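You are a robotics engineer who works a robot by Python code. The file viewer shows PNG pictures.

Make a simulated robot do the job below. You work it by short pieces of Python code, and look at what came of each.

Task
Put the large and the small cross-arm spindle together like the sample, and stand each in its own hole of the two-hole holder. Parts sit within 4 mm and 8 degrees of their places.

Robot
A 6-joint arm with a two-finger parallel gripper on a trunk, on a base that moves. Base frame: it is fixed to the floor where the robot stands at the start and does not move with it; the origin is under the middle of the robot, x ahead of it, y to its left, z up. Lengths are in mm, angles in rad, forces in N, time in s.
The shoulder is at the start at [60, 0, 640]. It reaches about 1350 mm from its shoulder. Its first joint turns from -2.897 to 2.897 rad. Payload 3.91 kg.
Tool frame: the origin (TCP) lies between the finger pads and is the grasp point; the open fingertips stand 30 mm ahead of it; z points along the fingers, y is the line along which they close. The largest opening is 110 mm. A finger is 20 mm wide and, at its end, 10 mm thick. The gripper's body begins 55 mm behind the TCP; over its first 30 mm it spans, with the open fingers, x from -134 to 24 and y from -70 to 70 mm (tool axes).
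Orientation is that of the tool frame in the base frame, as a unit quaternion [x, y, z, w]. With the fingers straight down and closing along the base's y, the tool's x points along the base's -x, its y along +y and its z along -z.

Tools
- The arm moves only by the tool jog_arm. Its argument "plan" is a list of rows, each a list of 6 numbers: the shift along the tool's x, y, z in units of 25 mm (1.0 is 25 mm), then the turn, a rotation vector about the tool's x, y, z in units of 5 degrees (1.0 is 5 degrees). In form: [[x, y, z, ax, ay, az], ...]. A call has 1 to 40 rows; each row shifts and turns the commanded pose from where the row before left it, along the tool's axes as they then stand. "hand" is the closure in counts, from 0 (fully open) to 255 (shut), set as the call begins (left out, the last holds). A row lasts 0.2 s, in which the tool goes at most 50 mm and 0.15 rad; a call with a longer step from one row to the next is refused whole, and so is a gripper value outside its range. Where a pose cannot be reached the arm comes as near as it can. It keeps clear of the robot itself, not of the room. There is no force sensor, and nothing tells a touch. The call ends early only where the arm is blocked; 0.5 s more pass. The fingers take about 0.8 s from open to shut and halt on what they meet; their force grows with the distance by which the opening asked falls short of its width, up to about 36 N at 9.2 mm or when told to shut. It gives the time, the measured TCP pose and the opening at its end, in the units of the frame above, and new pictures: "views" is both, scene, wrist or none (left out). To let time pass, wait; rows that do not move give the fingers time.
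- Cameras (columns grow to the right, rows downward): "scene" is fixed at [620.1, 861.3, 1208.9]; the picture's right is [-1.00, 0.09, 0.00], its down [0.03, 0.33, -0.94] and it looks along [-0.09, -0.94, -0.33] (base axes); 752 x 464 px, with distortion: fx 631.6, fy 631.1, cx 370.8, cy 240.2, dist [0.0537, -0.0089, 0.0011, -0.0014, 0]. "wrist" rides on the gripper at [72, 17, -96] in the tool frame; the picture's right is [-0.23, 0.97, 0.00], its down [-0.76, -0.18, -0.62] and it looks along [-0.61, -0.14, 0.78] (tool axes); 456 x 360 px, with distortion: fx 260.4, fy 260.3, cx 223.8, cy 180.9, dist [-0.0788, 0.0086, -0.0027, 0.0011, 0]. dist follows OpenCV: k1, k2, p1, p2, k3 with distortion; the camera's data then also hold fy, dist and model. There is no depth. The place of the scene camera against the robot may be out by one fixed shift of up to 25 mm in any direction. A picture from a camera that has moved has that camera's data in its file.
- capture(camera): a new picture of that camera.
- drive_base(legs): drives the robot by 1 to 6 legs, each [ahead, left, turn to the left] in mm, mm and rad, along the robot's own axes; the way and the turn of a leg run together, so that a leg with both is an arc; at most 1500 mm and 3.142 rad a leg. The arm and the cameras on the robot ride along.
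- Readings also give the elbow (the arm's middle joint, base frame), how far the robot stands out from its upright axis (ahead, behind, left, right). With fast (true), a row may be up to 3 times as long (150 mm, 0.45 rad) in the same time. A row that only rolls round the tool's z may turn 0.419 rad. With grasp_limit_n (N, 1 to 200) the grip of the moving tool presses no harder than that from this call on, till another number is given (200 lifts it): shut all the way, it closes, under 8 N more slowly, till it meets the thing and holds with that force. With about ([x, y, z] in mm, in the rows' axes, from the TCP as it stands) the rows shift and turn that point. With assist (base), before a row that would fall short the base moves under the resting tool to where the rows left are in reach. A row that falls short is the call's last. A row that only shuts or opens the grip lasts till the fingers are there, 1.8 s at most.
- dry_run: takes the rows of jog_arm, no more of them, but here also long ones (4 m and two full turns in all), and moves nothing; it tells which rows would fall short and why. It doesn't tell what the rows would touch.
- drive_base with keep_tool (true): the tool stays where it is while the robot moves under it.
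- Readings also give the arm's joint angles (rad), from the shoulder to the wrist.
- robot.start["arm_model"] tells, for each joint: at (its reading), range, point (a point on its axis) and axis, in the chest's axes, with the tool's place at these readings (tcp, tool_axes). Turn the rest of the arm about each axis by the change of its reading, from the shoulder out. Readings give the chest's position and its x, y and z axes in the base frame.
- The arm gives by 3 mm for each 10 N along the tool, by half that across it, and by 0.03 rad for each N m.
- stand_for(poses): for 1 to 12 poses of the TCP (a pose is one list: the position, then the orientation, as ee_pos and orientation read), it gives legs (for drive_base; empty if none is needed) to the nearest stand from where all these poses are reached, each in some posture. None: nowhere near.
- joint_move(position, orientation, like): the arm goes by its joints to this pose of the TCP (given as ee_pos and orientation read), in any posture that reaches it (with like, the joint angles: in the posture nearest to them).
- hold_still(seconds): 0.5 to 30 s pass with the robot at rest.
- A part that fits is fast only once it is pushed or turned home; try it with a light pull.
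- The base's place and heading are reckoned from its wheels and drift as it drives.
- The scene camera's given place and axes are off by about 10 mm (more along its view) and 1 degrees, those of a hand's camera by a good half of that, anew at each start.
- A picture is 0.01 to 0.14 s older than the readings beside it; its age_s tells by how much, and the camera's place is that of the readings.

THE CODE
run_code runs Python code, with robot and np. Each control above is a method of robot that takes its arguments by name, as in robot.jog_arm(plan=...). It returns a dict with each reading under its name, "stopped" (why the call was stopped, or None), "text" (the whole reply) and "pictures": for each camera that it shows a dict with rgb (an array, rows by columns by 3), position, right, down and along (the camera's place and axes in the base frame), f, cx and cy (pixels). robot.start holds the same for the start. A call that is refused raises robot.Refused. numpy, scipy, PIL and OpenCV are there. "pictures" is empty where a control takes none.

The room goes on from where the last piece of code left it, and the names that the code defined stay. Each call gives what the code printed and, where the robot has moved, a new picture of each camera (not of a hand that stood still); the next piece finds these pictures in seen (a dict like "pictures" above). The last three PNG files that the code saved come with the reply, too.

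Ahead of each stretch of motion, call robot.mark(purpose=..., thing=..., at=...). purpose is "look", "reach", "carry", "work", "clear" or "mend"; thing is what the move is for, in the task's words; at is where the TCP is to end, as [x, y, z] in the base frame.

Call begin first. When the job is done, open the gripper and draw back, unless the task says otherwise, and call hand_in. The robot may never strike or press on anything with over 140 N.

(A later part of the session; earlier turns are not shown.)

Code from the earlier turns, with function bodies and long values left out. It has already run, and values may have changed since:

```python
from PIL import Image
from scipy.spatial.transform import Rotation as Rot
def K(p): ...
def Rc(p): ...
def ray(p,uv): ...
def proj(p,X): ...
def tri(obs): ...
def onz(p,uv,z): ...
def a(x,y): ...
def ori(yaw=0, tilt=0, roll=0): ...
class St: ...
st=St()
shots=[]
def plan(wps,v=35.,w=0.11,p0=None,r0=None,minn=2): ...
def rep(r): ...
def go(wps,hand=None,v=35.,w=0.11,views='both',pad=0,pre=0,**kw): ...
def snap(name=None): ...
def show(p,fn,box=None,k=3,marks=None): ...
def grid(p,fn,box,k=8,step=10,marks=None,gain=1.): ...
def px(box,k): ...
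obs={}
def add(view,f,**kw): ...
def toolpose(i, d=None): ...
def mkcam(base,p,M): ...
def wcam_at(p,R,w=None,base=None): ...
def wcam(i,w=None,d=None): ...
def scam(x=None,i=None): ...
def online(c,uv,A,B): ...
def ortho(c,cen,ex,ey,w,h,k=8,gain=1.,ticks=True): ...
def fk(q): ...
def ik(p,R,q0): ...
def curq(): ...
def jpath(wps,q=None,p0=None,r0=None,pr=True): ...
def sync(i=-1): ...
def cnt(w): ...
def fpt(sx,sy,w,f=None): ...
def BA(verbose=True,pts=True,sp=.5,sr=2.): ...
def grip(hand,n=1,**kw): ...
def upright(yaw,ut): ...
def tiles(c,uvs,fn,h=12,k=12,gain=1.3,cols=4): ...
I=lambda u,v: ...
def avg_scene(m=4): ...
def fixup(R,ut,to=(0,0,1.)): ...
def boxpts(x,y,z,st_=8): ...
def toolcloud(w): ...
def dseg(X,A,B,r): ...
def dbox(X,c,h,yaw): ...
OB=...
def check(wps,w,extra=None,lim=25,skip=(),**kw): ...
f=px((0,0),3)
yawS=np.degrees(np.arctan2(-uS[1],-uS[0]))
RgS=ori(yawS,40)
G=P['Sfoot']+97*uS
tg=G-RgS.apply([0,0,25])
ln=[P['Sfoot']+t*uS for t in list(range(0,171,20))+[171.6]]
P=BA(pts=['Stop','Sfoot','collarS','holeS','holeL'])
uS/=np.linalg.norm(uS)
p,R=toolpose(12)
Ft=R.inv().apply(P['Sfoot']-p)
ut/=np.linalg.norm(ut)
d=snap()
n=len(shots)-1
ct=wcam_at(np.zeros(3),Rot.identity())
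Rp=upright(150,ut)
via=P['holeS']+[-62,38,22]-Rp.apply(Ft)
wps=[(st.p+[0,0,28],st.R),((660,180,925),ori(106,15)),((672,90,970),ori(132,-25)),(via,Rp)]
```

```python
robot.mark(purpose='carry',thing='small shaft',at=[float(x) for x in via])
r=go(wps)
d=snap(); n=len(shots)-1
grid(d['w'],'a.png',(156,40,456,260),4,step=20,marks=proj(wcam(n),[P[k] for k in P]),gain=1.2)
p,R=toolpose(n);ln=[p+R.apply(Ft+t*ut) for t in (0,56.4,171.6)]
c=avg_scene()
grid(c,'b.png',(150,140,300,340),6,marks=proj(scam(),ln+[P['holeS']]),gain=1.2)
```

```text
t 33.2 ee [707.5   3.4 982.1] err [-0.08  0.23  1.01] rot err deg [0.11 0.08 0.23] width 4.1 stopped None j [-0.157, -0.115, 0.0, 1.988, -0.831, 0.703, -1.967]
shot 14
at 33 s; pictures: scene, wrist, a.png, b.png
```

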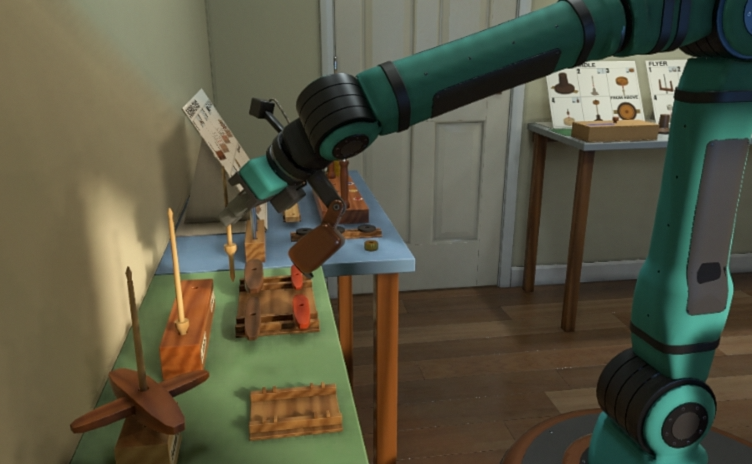

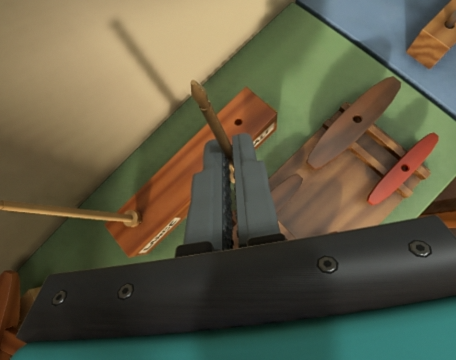

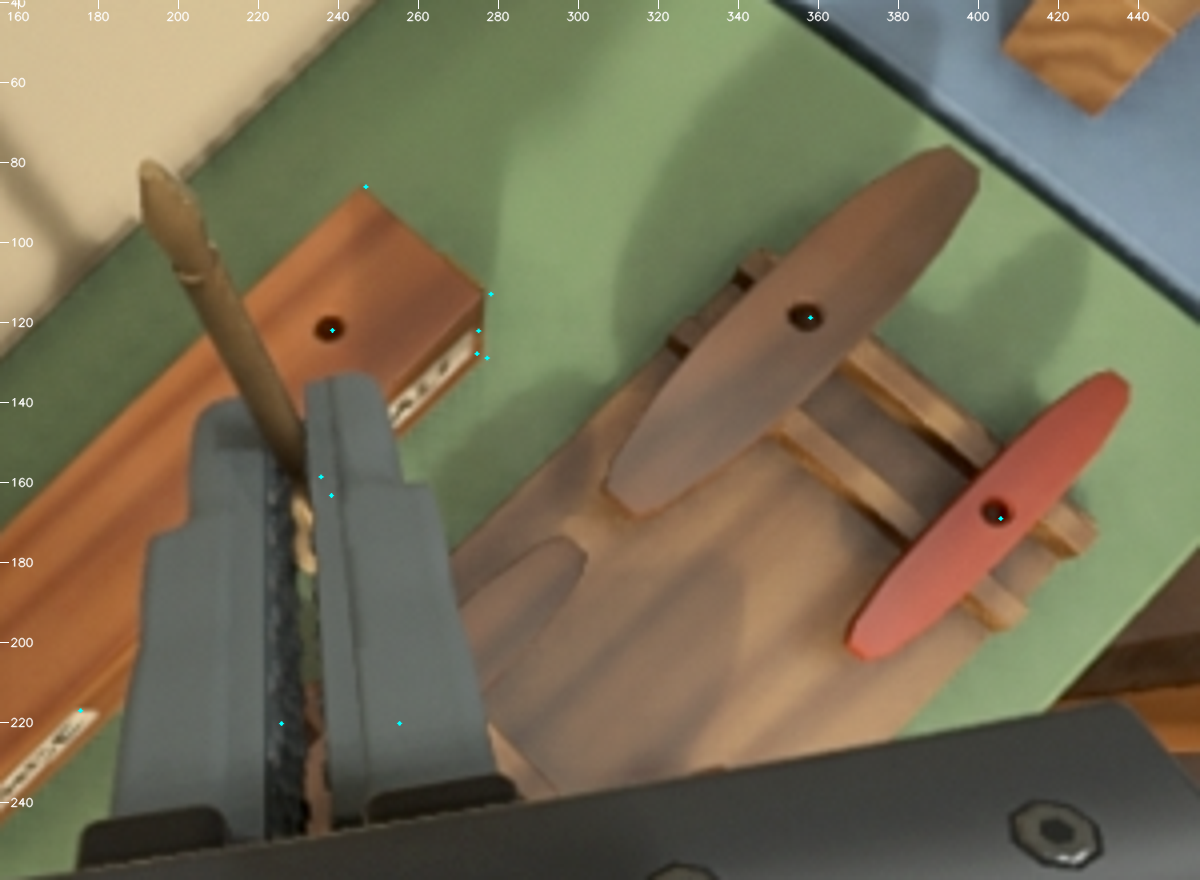

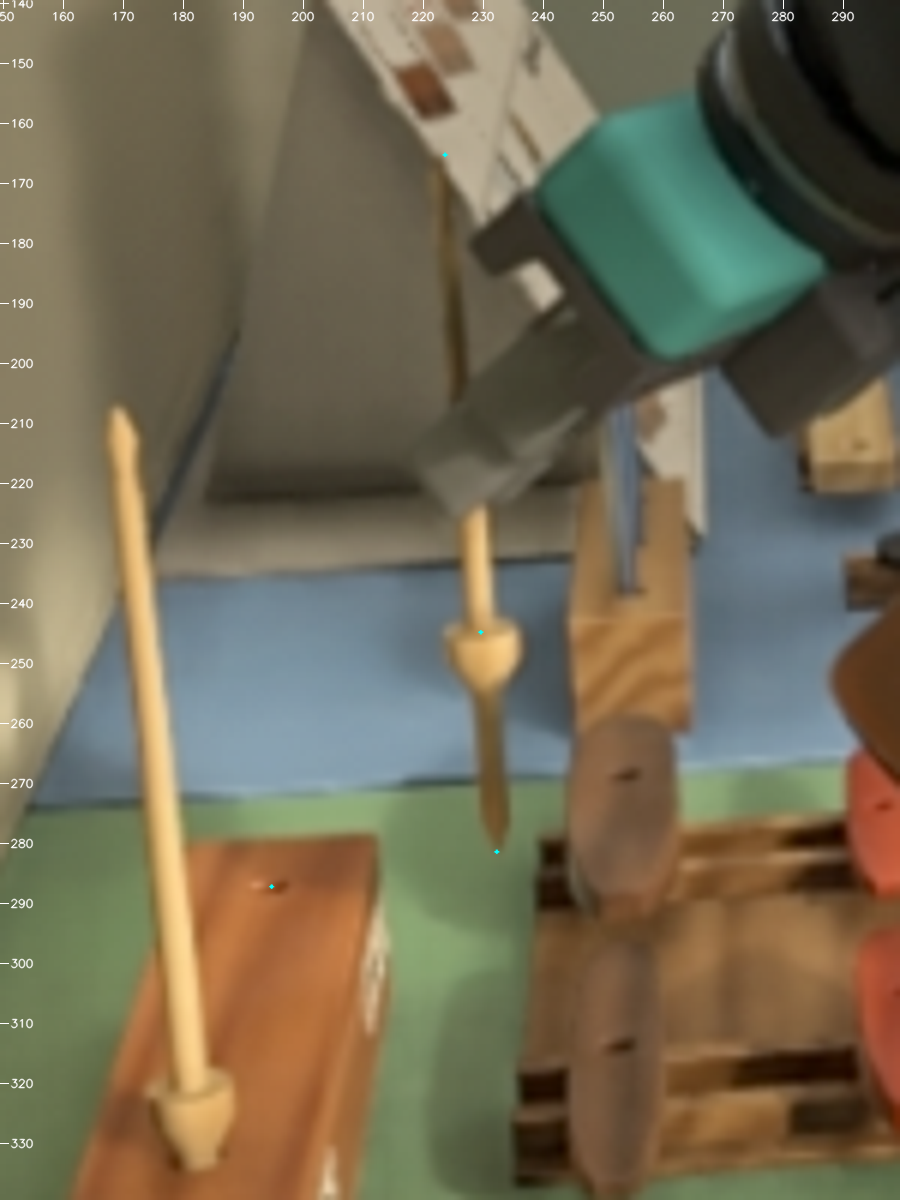

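```python
f=px((156,40),4)
add(14,f,holeS=(329.5,328),bthick_h=(805.5,316.5),rthin_h=(996,513),hold_t_mp=(363,185),hold_t_m=(485,290))
add('S',px((150,140),6),Lst_top=(119,407))
P=BA(pts=['holeS','holeL','bthick_h','rthin_h','Lst_top','rthick_h','bthin_h'])
sync()
Rp=fixup(st.R,ut)
pp=P['holeS']+[0,0,4]-Rp.apply(Ft);print(pp)
wps=[(pp+[-12,7,8],Rp),(pp,Rp)]
check(wps+[(pp-[0,0,44],Rp)],5)
robot.mark(purpose='carry',thing='small shaft',at=[float(x) for x in pp])
r=go(wps,v=25)
d=snap(); n=len(shots)-1
p,R=toolpose(n);ln=[p+R.apply(Ft+t*ut) for t in (0,56.4,171.6)];print(ln,R.apply(ut))
c=avg_scene()
grid(c,'b.png',(165,235,225,305),14,marks=proj(scam(),ln+[P['holeS']]),gain=1.2)
grid(d['w'],'a.png',(0,0,456,280),3,step=20,marks=proj(wcam(n),[P[k] for k in P]),gain=1.2)
```

```text
w [ 6.95 -2.94 -1.69 -8.83 -5.77  5.42] sd [0.39 0.24 0.54 1.22 1.83 1.37]
s [-20.39  -2.86  13.68  -6.78   1.94   7.08] sd [2.05 1.82 2.41 2.47 3.47 1.89]
f [-0.42  0.79 -0.68] [0.16 0.17 0.53]
0 [-0.25 -0.05  0.04 -0.58 -0.26 -1.27]
1 [ 0.23 -0.91 -0.07 -0.61  2.33  0.04]
2 [-0.1  -0.1   0.11  0.39  0.05  0.44]
3 [ 0.11  0.36  0.04 -0.41 -0.45 -1.47]
4 [ 0.34 -0.15 -0.29 -0.22 -0.1   0.11]
6 [-0.29  0.07 -0.2   0.42  0.12 -1.5 ]
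7 [ 0.17  0.34 -0.03  0.72 -0.28  0.8 ]
10 [ 0.21  0.28  0.5   0.21  0.67 -0.01]
11 [ 0.34 -0.13 -0.41  0.45  0.48 -0.55]
12 [-0.31  0.11  0.44  0.15 -1.05  2.58]
14 [-0.5  -0.06 -0.06 -0.1   1.02 -0.57]
rms 0.3094544641727182
  res hold_t_p 1 [-0.45 -0.81]
  res collarS 1 [0.16 0.87]
  res tip 0 [0.82 0.1 ]
  res tip 5 [-0.25  1.03]
rthick_h [627.19   4.18 832.96] [0.45 0.43 0.65]
bthin_h [696.72   9.47 823.52] [0.47 0.45 0.68]
holeL [775.63 105.25 846.2 ] [0.61 0.54 0.8 ]
rthin_h [ 637.45 -145.13  822.1 ] [0.63 0.79 0.86]
bthick_h [ 707.56 -140.17  835.99] [0.62 1.03 1.15]
holeS [785.93 -44.1  845.92] [0.63 0.69 1.01]
Lst_top [ 775.27  105.45 1012.77] [0.98 0.68 0.88]
[769.67 -34.8  963.  ]
6 rows {('prot', 'rthick'): (18.8, 5)}
t 34.7 ee [770.7 -34.7 962.9] err [ 1.03  0.1  -0.1 ] rot err deg [ 0.22 -0.32  0.09] width 4.1 stopped None j [-0.075, -0.014, 0.0, 1.92, -0.829, 0.616, -2.004]
shot 15
[array([787.05, -44.51, 850.43]), array([786.8 , -44.68, 906.83]), array([ 786.27,  -45.04, 1022.03])] [-0. -0.  1.]
at 35 s; pictures: scene, wrist, b.png, a.png
```

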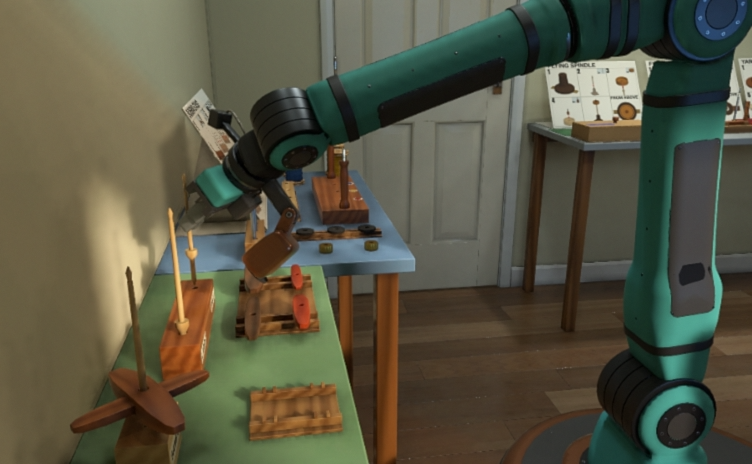

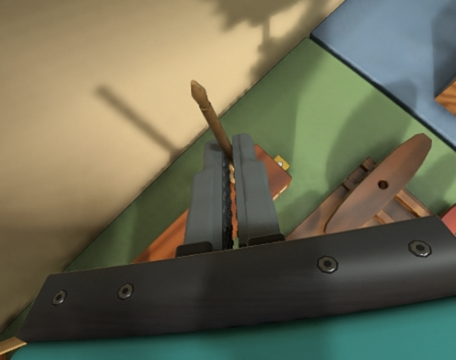

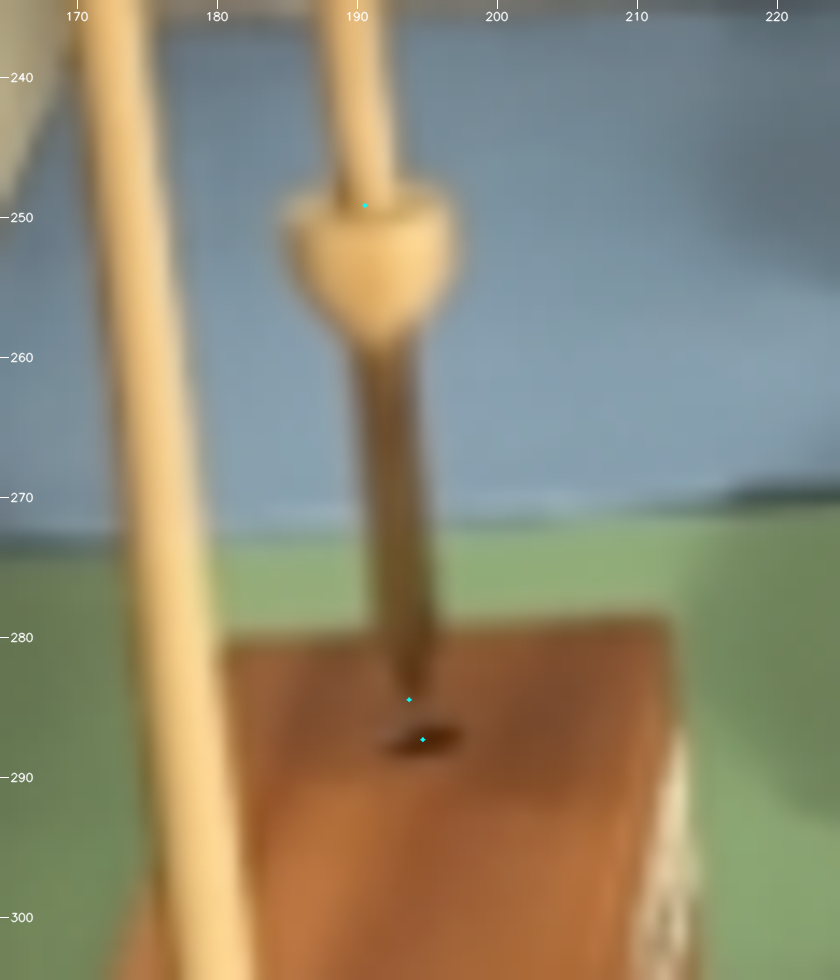

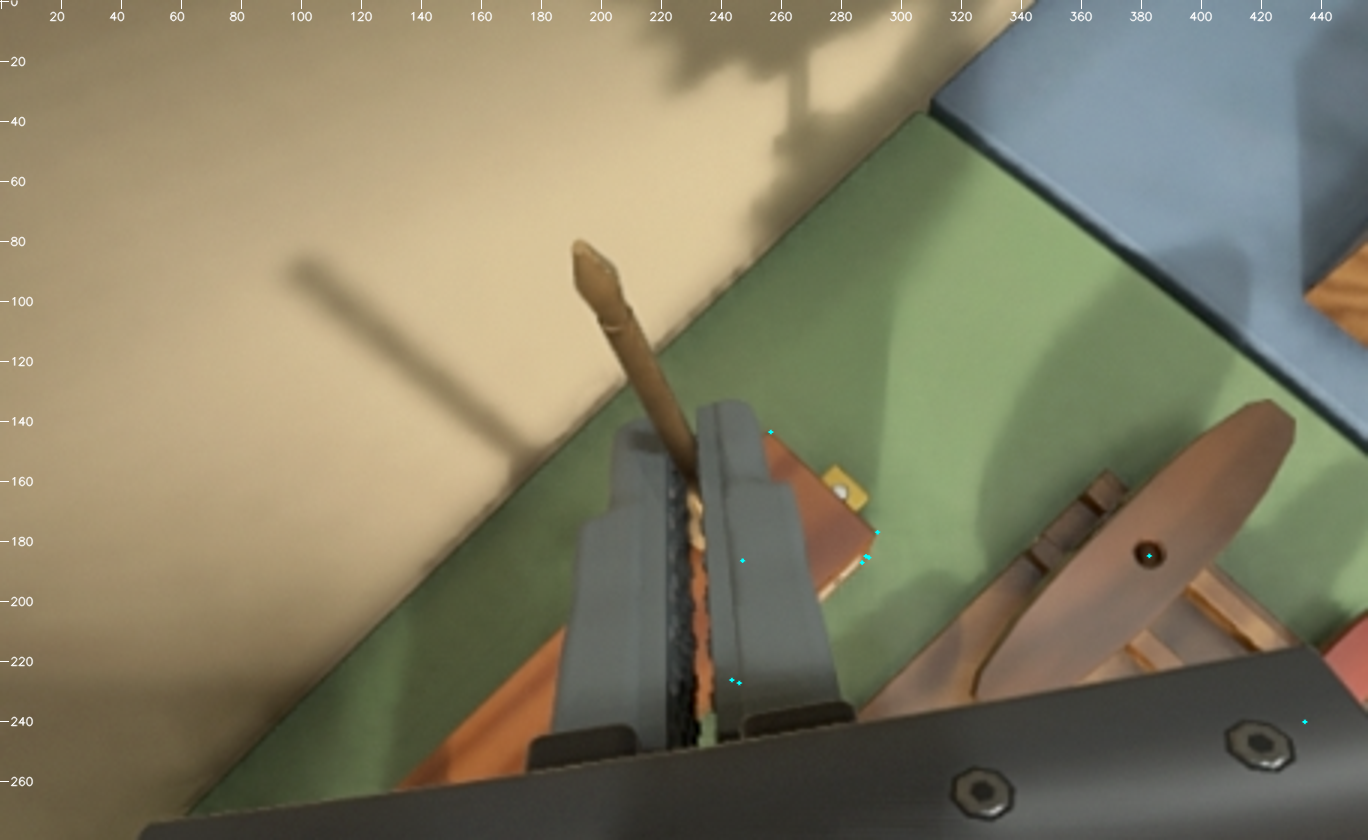

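```python
sync()
Rp=fixup(st.R,ut)
h=P['holeS']+[.2,0,0]
w1=h+[0,0,1.5]-Rp.apply(Ft);w2=h+[0,0,-16]-Rp.apply(Ft)
robot.mark(purpose='carry',thing='small shaft',at=[float(x) for x in w2+[0,0,-23.5]])
r=go([(w1,Rp),(w2,Rp)],v=6)
d=snap(); n=len(shots)-1
p,R=toolpose(n);ln=[p+R.apply(Ft+t*ut) for t in (0,56.4,171.6)];print(ln,R.apply(ut))
c=avg_scene()
grid(c,'b.png',(165,235,225,305),14,marks=proj(scam(),ln+[P['holeS']]),gain=1.2)
```

```text
t 36.4 ee [768.9 -34.  941. ] err [-0.95  0.84 -2.  ] rot err deg [-0.35 -0.27  0.1 ] width 4.1 stopped None j [-0.079, -0.002, 0.0, 1.95, -0.885, 0.597, -1.946]
shot 16
[array([786.74, -44.86, 828.9 ]), array([786.51, -44.51, 885.3 ]), array([ 786.03,  -43.8 , 1000.5 ])] [-0.    0.01  1.  ]
at 36 s; pictures: scene, wrist, b.png
```

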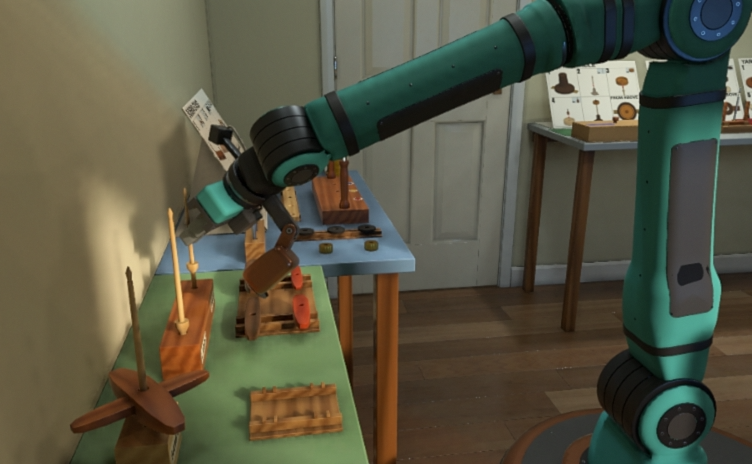

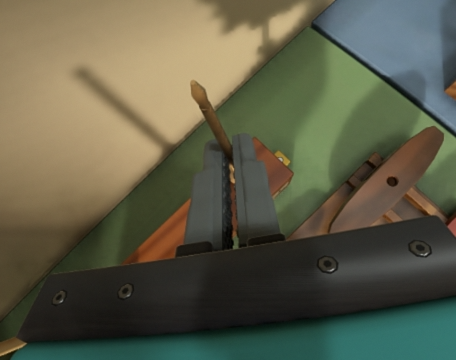

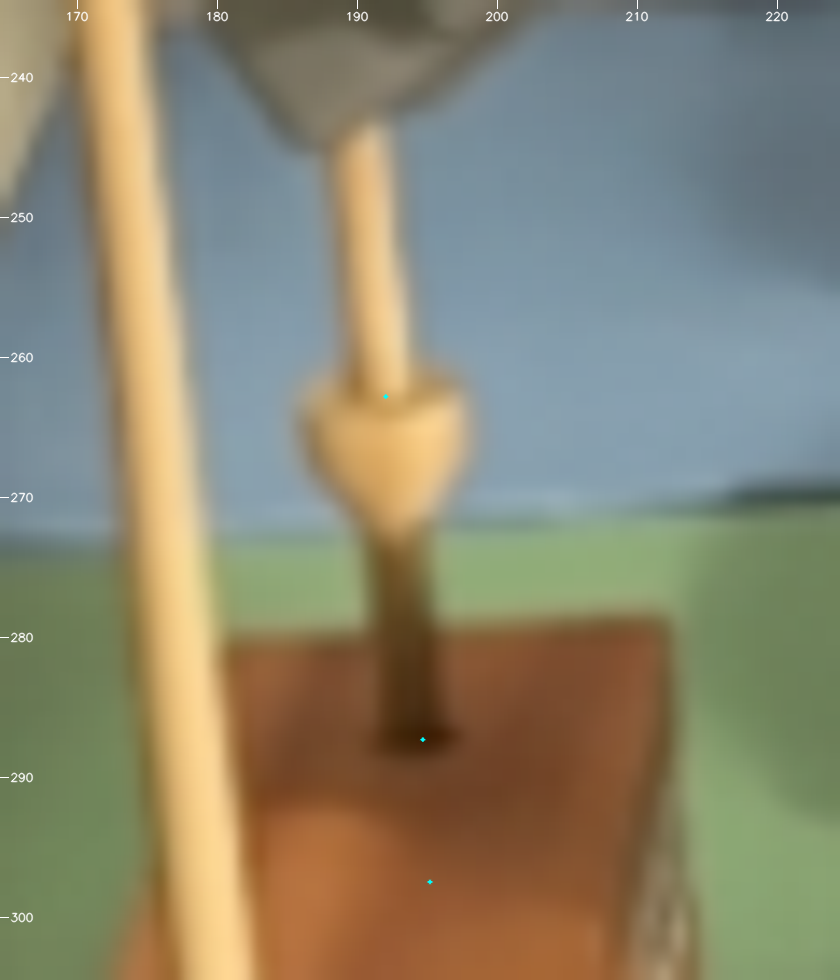

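```python
sync();foot=st.p+st.R.apply(Ft)
tg=st.p+[-.3,0,(P['holeS'][2]-39.3)-foot[2]]
r=go([(tg,st.R)],v=6)
d=snap(); n=len(shots)-1
p,R=toolpose(n);ln=[p+R.apply(Ft+t*ut) for t in (0,56.4,171.6)];print(ln,R.apply(ut))
c=avg_scene()
grid(c,'b.png',(165,235,225,305),10,marks=proj(scam(),ln+[P['holeS']]),gain=1.2)
c14=wcam(14);SC=scam()
f=px((156,40),4)
print('blue table edge',onz(c14,f(800,10),803),onz(c14,f(1190,305),803))
fs=px((150,140),6)
print('pin block top corners',*tri([(c14,f(1003,47)),(SC,fs(572,616))]),*tri([(c14,f(1096,115)),(SC,fs(692,730))]))
fb=px((150,70),4)
for q in [(705,722),(885,712),(620,655)]: print('on blue',onz(SC,fb(*q),806))
for q in [(415,675),(425,640)]: print('pin base',onz(SC,fb(*q),834))
for q in [(397,420),(403,378)]:
    o,dv=ray(SC,fb(*q));print('pin top',[ (o+dv*(y-o[1])/dv[1]).round() for y in(-290,-330,-370)])
A=[ortho(c14,(637.45,-145.1,822.1),(0,-1,0),(1,0,0),150,40,9),ortho(c14,(707.56,-140.2,836),(0,-1,0),(1,0,0),150,50,9),ortho(wcam(6),(627.2,4.2,833),(0,-1,0),(1,0,0),150,40,9),ortho(wcam(6),(696.7,9.5,823.5),(0,-1,0),(1,0,0),150,40,9)]
Image.fromarray(np.vstack(A)).save('a.png')
```

```text
t 38.0 ee [768.1 -34.2 920.2] err [-1.58  0.72  0.63] rot err deg [ 0.08  0.05 -0.08] width 4.1 stopped None j [-0.079, 0.007, 0.0, 1.979, -0.932, 0.571, -1.89]
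shot 17
[array([785.47, -44.5 , 808.11]), array([785.31, -44.18, 864.51]), array([784.97, -43.55, 979.7 ])] [-0.    0.01  1.  ]
blue table edge [ 784.65 -229.74  803.  ] [ 641.23 -240.23  803.  ]
pin block top corners [ 726.14 -216.78  856.61] [1.9, 1.9] [ 699.72 -268.92  800.15] [0.0, 0.0]
on blue [ 584.52 -304.86  806.  ]
on blue [ 495.79 -311.98  806.  ]
on blue [ 626.88 -413.33  806.  ]
pin base [ 722.25 -305.33  834.  ]
pin base [ 722.05 -360.1   834.  ]
pin top [array([ 722., -290.,  962.]), array([ 726., -330.,  953.]), array([ 730., -370.,  944.])]
pin top [array([ 718., -290.,  982.]), array([ 722., -330.,  973.]), array([ 726., -370.,  965.])]
at 38 s; pictures: scene, wrist, b.png, a.png
```

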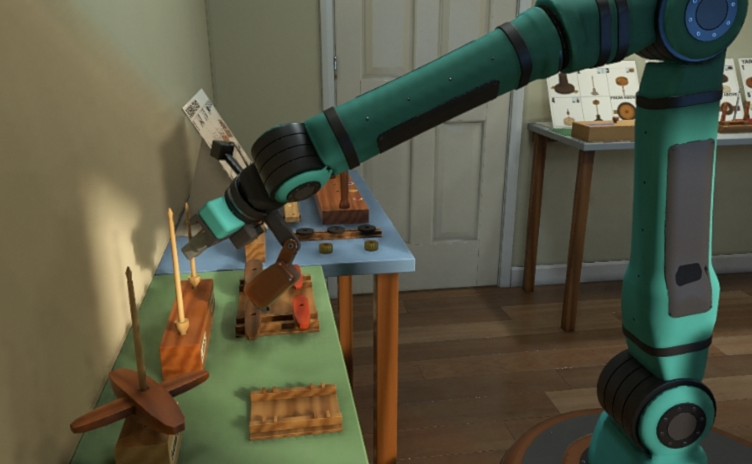

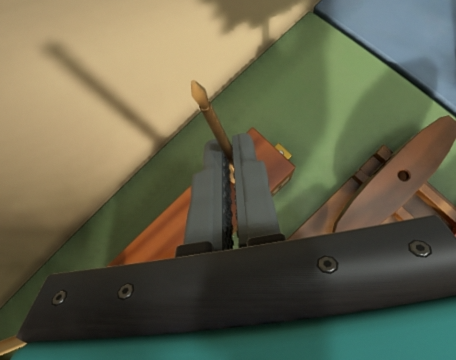

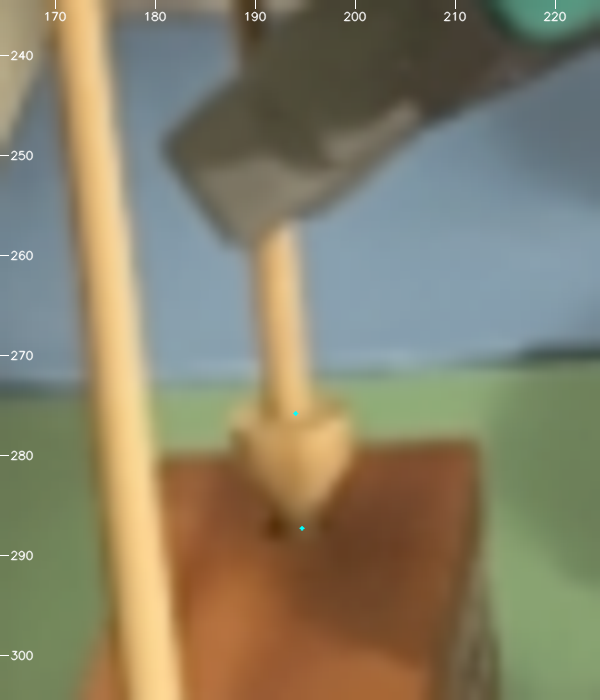

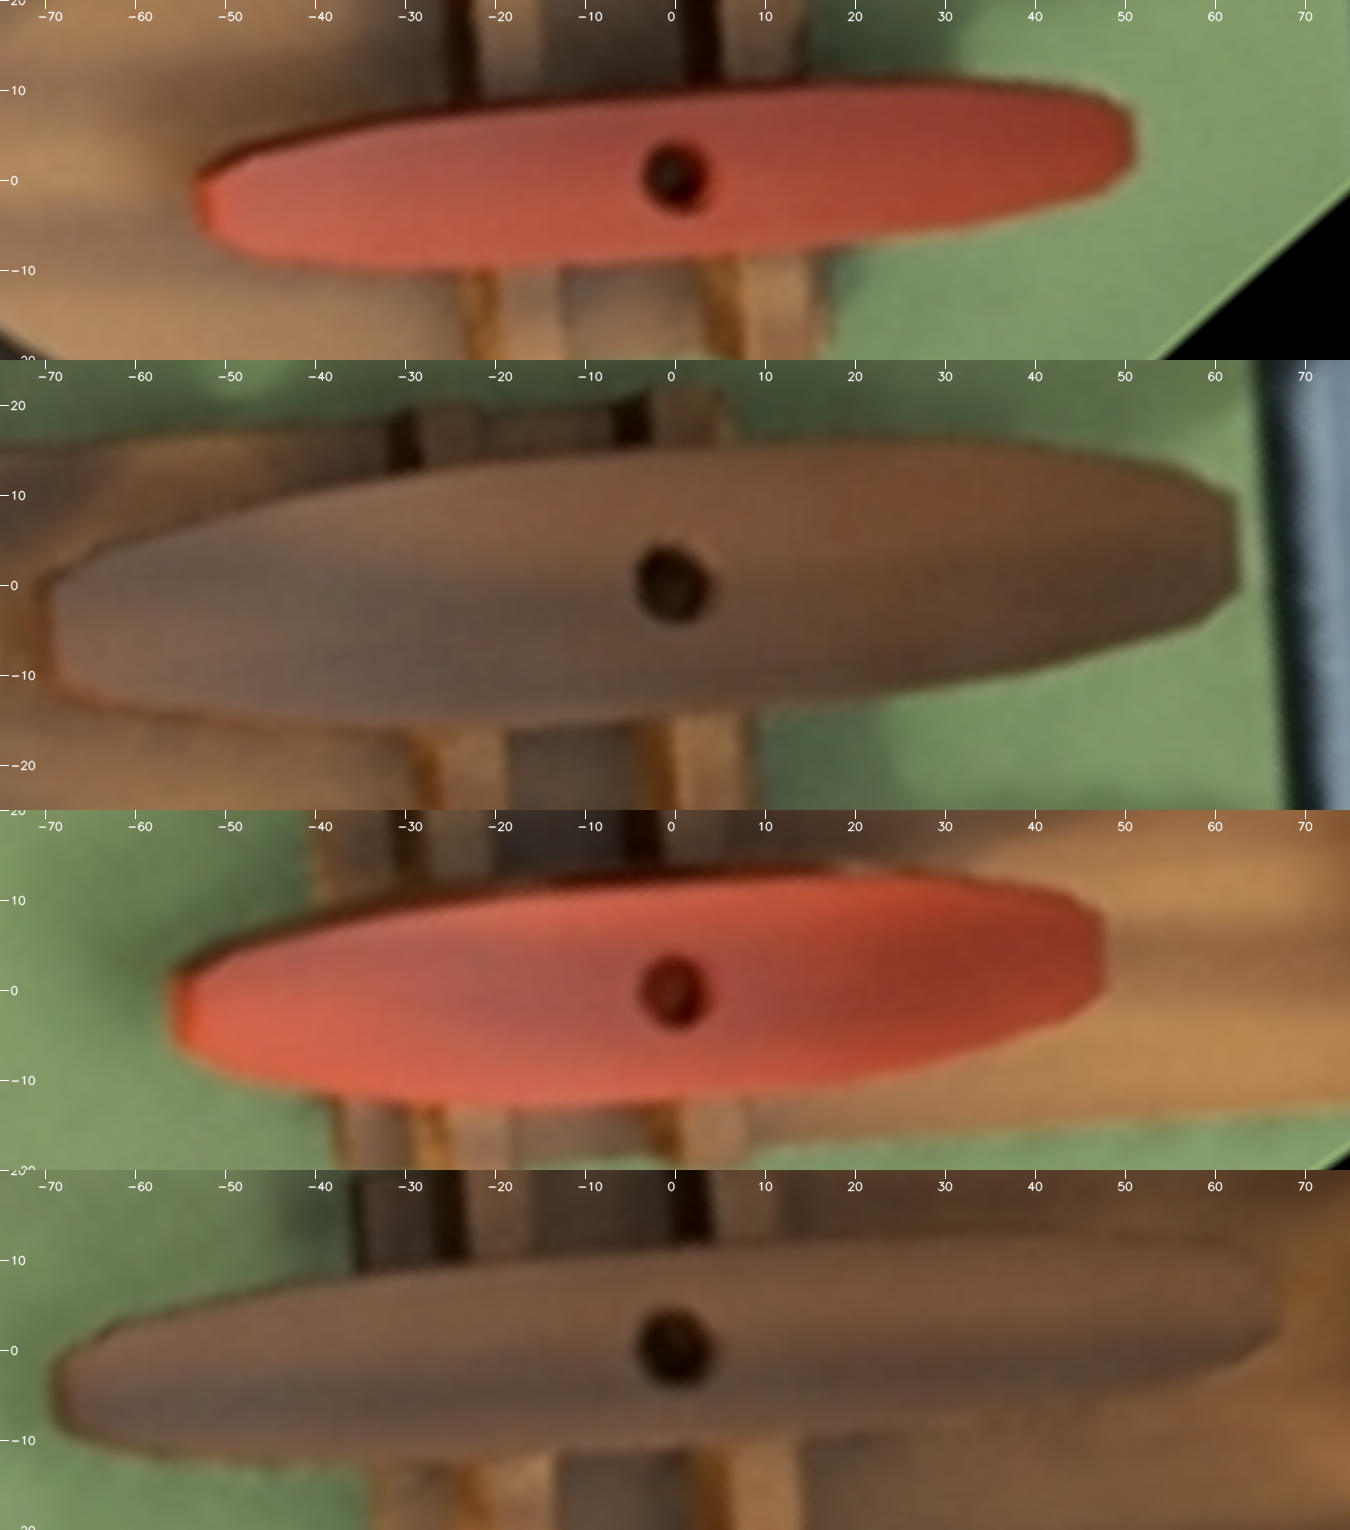

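```python
OB['Sstand']=lambda X:np.minimum(dseg(X,(786,-44,845),(786,-44,979),3),dseg(X,(786,-44,850),(786,-44,858),9))
OB['pins']=lambda X:np.minimum(np.minimum(dseg(X,(720,-300,800),(720,-300,980),5),dseg(X,(724,-350,800),(724,-350,980),5)),dbox(X,(720,-335,818),(22,70,20),4))
OB['bluethings']=lambda X:np.minimum(dbox(X,(560,-370,810),(100,75,14),4),dbox(X,(560,-600,890),(110,150,95),4))
OB['blue']=lambda X:dbox(X,(660,-535,782),(230,300,22),4.2)
def thin_grasp(hole,yaw,tilt,sfront,zlow):
    R=ori(yaw,tilt);hd=np.array([np.cos(np.radians(yaw)),np.sin(np.radians(yaw)),0]);t=np.radians(tilt)
    tipc=np.array([hole[0],hole[1],zlow+10*np.sin(t)])-hd*(sfront+10*np.cos(t))
    return tipc-R.apply([0,0,29.5]),R
gp,gR=thin_grasp(P['rthin_h'],94.0,40,14,809.5);print(gp)
sync()
back=st.p-st.R.apply([0,0,40])
pre=gp+[0.5,-8,30]
wps=[(back,st.R),((680,-100,935),ori(118,0)),(pre,gR)]
check(wps+[(gp,gR)],36)
```

```text
[ 640.29 -185.65  838.53]
21 rows {('fing', 'Sstand'): (14.8, 0), ('body', 'pins'): (11.9, 17), ('fing', 'rthin'): (9.5, 20), ('fing', 'table'): (8.6, 20), ('fing', 'rack'): (1.3, 20), ('fing', 'bthick'): (21.7, 20), ('cam', 'bluethings'): (17.6, 20)}
at 38 s; pictures: none, as the robot has not moved
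```

```python
robot.mark(purpose='clear',thing='small shaft',at=[float(x) for x in back])
r=grip(cnt(36))
d=snap()
robot.mark(purpose='reach',thing='thin arm of the small spindle',at=[float(x) for x in gp])
r=go(wps)
d=snap(); n=len(shots)-1
grid(d['w'],'a.png',(0,0,456,280),3,step=20,marks=proj(wcam(n),[P[k] for k in P]),gain=1.3)
grid(shots[n-1]['w'],'b.png',(150,60,350,260),4,step=20,gain=1.3)
```

```text
t 38.5 ee [768.  -33.9 919.8] err [-0.86  0.7  -1.29] rot err deg [-0.01 -0.01  0.11] width 36.1 stopped None j [-0.079, 0.007, 0.0, 1.979, -0.93, 0.572, -1.89]
shot 18
t 43.7 ee [ 640.3 -191.4  868. ] err [-0.49  2.25 -0.53] rot err deg [ 0.22  0.19 -0.23] width 36.1 stopped None j [0.503, 0.182, 0.0, 1.82, 0.576, 1.566, -2.271]
shot 19
at 44 s; pictures: scene, wrist, a.png, b.png
```

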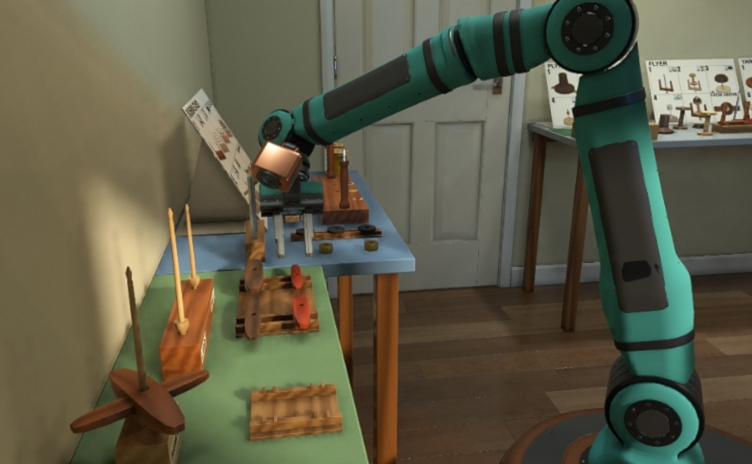

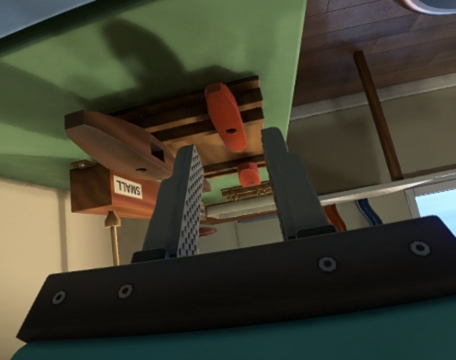

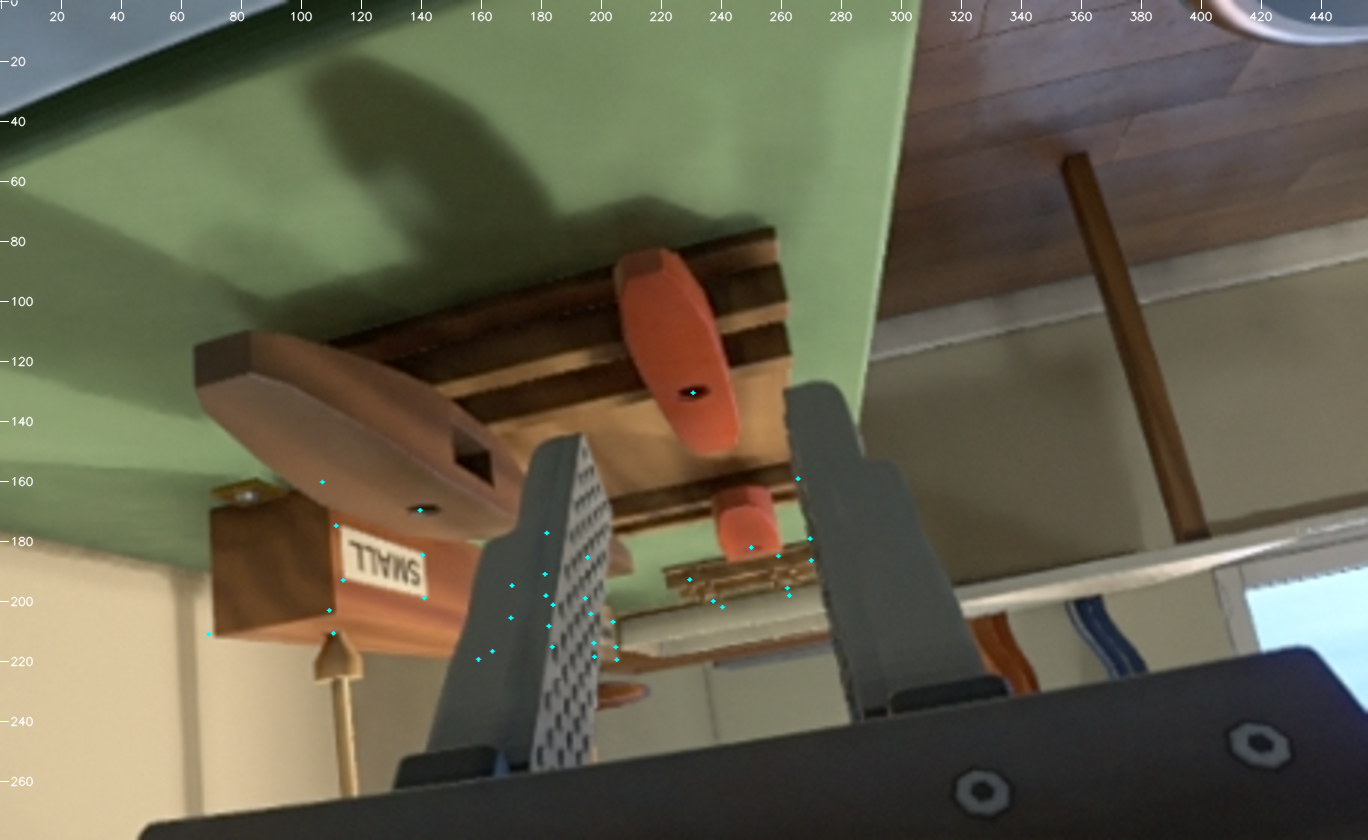

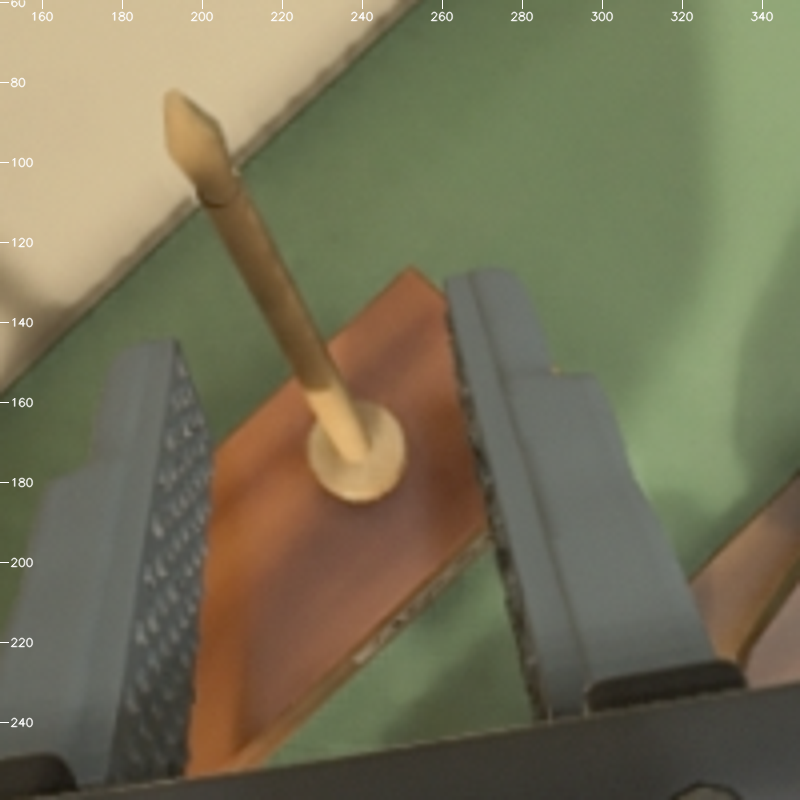

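```python
grid(shots[19]['w'],'a.png',(190,65,280,195),10,gain=1.5)
grid(shots[19]['w'],'b.png',(55,100,185,235),9,gain=1.5)
grid(shots[14]['w'],'c.png',(356,120,446,215),11,gain=1.2)
```

```text
at 44 s; pictures: a.png, b.png, c.png
```

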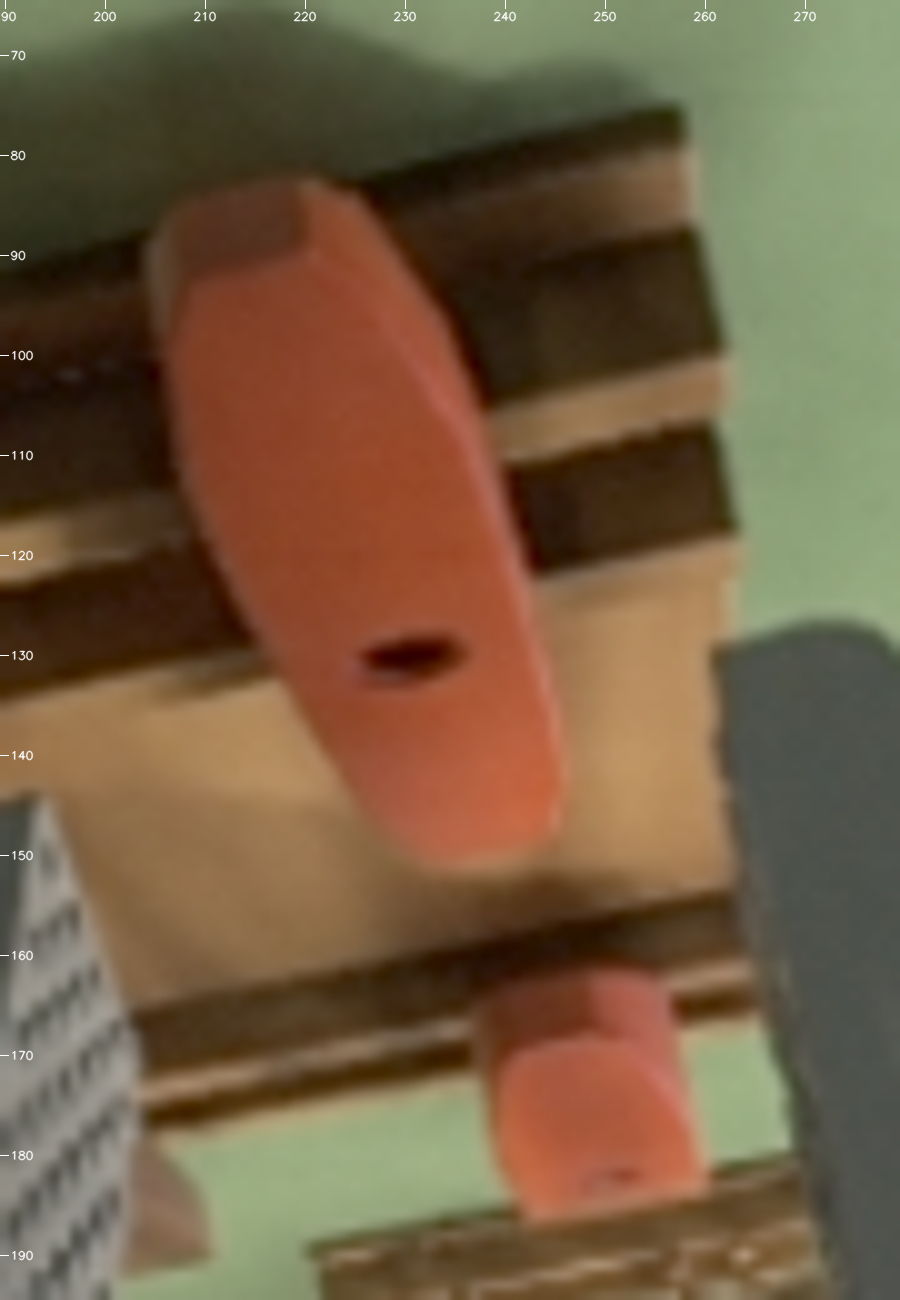

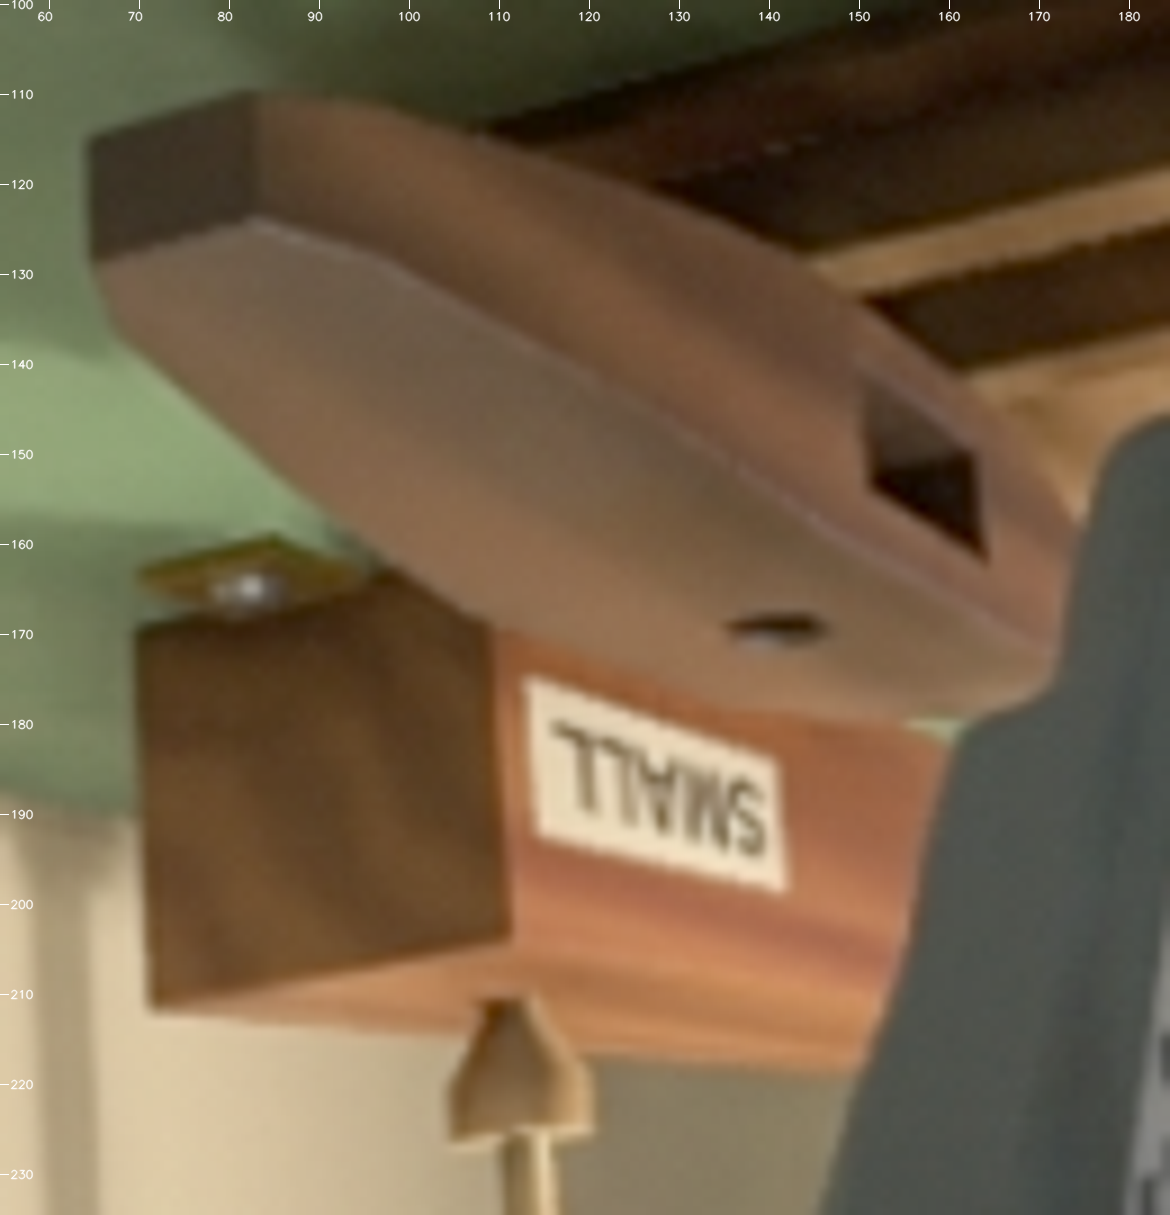

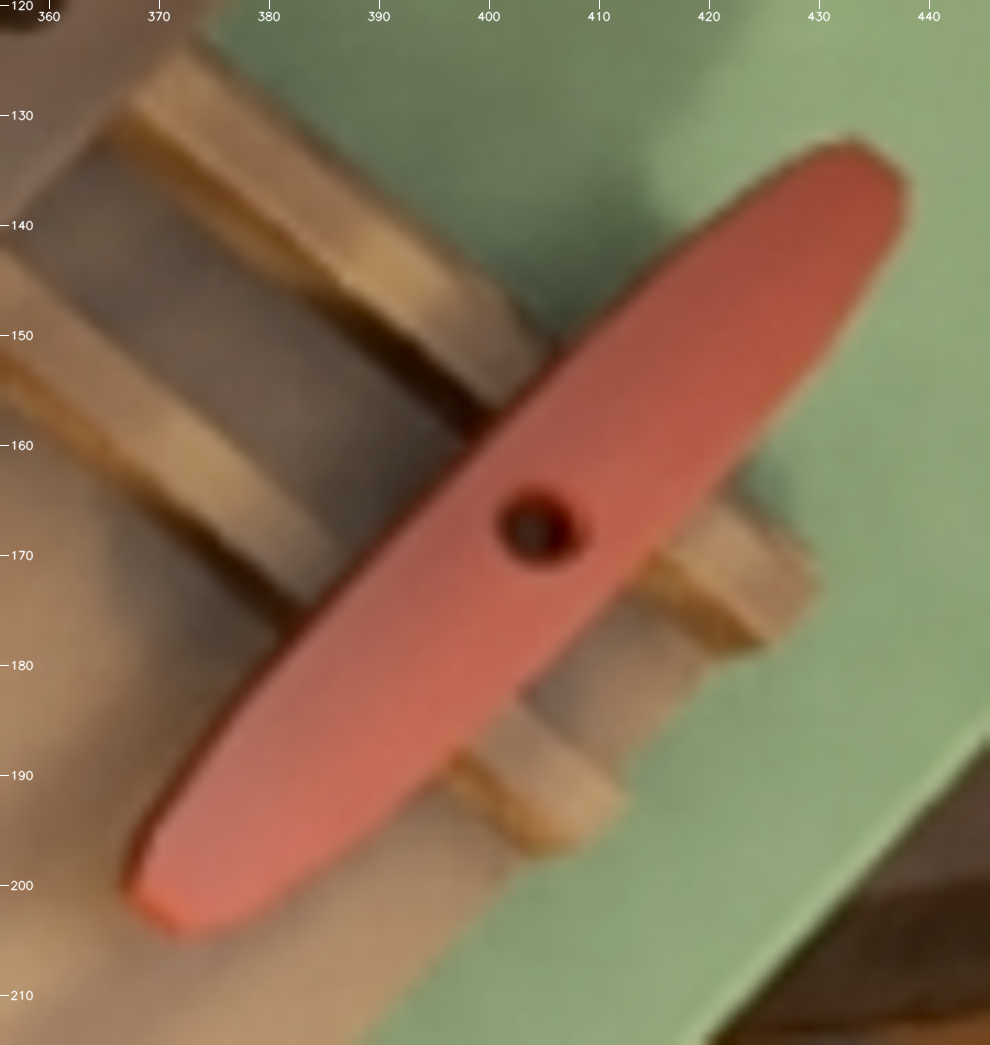

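```python
fa=px((190,65),10);fb=px((55,100),9);fc=px((356,120),11)
add(19,fa,rthin_h=(412,658),rt_e1=(311,254),rt_e2=(199,284),rail_a=(727,353),rail_b=(741,534),rack_mm=(684,102))
add(14,fc,rthin_h=(540,527),rt_e1=(910,183),rt_e2=(857,132),rail_a=(823,577),rail_b=(629,796))
add(19,fb,bthick_h=(778,631),sm1=(523,674),sm2=(777,761),sm3=(790,894),sm4=(536,834),hold_t_m=(514,938),hold_t_mp=(149,1011),bk_e1=(254,217),bk_e2=(92,267))
add(14,px((156,40),4),bk_e1=(980,173),bk_e2=(947,145))
add(18,px((150,60),4),Sst_top=(173,96),hold_t_mp=(411,266));add('S',I,Sst_top=(187.2,203.6))
add(2,px((0,140),8),rail_a=(186,262),rail_b=(424,216))
obs['Sst_top'].pop('S')
P=BA(pts=['rthin_h','rt_e1','rt_e2','rail_a','rail_b','rack_mm','bthick_h','bk_e1','bk_e2','rthick_h','bthin_h'])
c19=wcam(19)
def onplane(c,uv,p0,nrm):
    o,dv=ray(c,uv);nrm=np.array(nrm,float);return o+dv*((np.array(p0)-o)@nrm)/(dv@nrm)
e=(P['rt_e1']+P['rt_e2'])/2;print('thin dir',P['rthin_h']-e,np.degrees(np.arctan2(*(P['rthin_h']-e)[[1,0]])))
print('end face',[onplane(c19,fa(*q),e,(-.07,1,0)) for q in [(188,208),(298,178),(311,254),(199,284)]])
e=(P['bk_e1']+P['bk_e2'])/2;print('bthick dir',P['bthick_h']-e,np.degrees(np.arctan2(*(P['bthick_h']-e)[[1,0]])))
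print('bslot',[onplane(c19,fb(*q),P['bthick_h']-[14.3,1,0],(1,.07,0)) for q in [(860,368),(977,452),(991,569),(870,486)]])
print('rslot',[onplane(wcam(2),px((160,105),8)(*q),P['rthick_h']-[12,.8,0],(1,.07,0)) for q in [(518,407),(722,370),(726,449),(521,485)]])
print('far end',onz(wcam(14),fc(150,915),820))
```

```text
w [ 6.9  -2.86 -1.93 -8.49 -5.71  5.74] sd [0.37 0.22 0.49 1.09 1.74 1.22]
s [-20.9   -3.56  12.77  -7.5   -0.13   6.56] sd [1.88 1.77 2.2  2.17 3.14 1.64]
f [-0.43  0.78 -0.93] [0.16 0.16 0.5 ]
0 [-0.23 -0.05  0.01 -0.24 -0.23 -1.21]
1 [ 0.25 -0.96 -0.1  -0.4   2.37  0.29]
2 [-0.01  0.03  0.17 -0.26  0.65  0.76]
3 [ 0.07  0.44  0.02 -0.39 -0.45 -1.43]
4 [ 0.32 -0.08 -0.26 -0.34 -0.11  0.12]
6 [-0.36 -0.08 -0.26  0.4   0.3  -1.76]
7 [-0.01  0.27 -0.07  0.7   0.04  0.12]
10 [ 0.12  0.25  0.41  0.17  0.68 -0.  ]
11 [ 0.3  -0.09 -0.41  0.48  0.5  -0.57]
12 [-0.34  0.13  0.45  0.1  -1.    2.58]
14 [-0.65  0.22 -0.05  0.48  1.17 -0.88]
18 [ 0.15 -0.15  0.09 -0.23 -0.24  0.  ]
19 [ 0.24 -0.22  0.03  0.54 -0.67 -0.63]
rms 0.3232395908770556
  res hold_t_p 1 [-0.45 -0.73]
  res collarS 1 [0.16 0.86]
  res rail_a 14 [-0.23  0.91]
  res tip 0 [0.81 0.09]
  res tip 5 [-0.27  0.98]
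rthick_h [627.01   4.32 833.31] [0.4  0.39 0.53]
bthin_h [696.4    9.66 823.92] [0.38 0.39 0.54]
rthin_h [ 637.54 -145.07  822.25] [0.42 0.54 0.51]
rack_mm [ 615.04 -173.18  801.63] [0.47 0.64 0.55]
bthick_h [ 707.17 -139.63  836.34] [0.4  0.53 0.53]
rt_e1 [ 638.21 -196.61  820.67] [0.44 0.63 0.55]
rt_e2 [ 644.28 -196.35  820.87] [0.44 0.67 0.57]
rail_a [ 614.66 -164.73  814.08] [0.47 0.63 0.53]
rail_b [ 612.27 -136.68  814.04] [0.45 0.56 0.53]
bk_e1 [ 707.03 -207.49  828.87] [0.47 0.59 0.58]
bk_e2 [ 717.87 -206.58  829.09] [0.48 0.58 0.58]
thin dir [-3.7  51.41  1.48] 94.11892251137294
end face [array([ 644.07, -196.28,  816.44]), array([ 638.23, -196.69,  816.31]), array([ 638.26, -196.69,  820.71]), array([ 644.15, -196.28,  820.84])]
bthick dir [-5.28 67.4   7.36] 94.48160667164828
bslot [array([ 693.64, -151.69,  820.55]), array([ 692.06, -129.1 ,  820.52]), array([ 692.05, -129.02,  831.11]), array([ 693.67, -152.11,  830.31])]
rslot [array([615.64,  -5.49, 819.93]), array([614.34,  13.08, 819.41]), array([614.4 ,  12.23, 828.28]), array([615.68,  -5.93, 828.71])]
far end [633.96 -92.61 820.  ]
at 44 s; pictures: none, as the robot has not moved
```

```python
sync()
gp,gR=thin_grasp(P['rthin_h'],94.05,40,14.3,808.3);print(gp)
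robot.mark(purpose='reach',thing='thin arm of the small spindle',at=[float(x) for x in gp])
r=go([(gp,gR)],v=12,hand=cnt(28))
d=snap(); n=len(shots)-1
hd=np.array([np.cos(np.radians(94.05)),np.sin(np.radians(94.05)),0])
grid(d['w'],'a.png',(150,80,310,240),7,marks=proj(wcam(n),[P[k] for k in ('rthin_h','rt_e1','rt_e2','rail_a','rail_b','rack_mm')]),gain=1.5)
p,R=toolpose(n);print(R.inv().apply(P['rthin_h']-p),R.inv().apply(hd))
```

```text
[ 640.43 -185.89  837.33]
t 45.2 ee [ 639.7 -186.   838.5] err [-0.73 -0.11  1.17] rot err deg [-0.2  -0.13  0.3 ] width 27.8 stopped None j [0.496, 0.194, 0.0, 1.862, 0.572, 1.513, -2.304]
shot 20
[-21.82  -1.12  38.41] [-0.77 -0.    0.64]
at 45 s; pictures: scene, wrist, a.png
```

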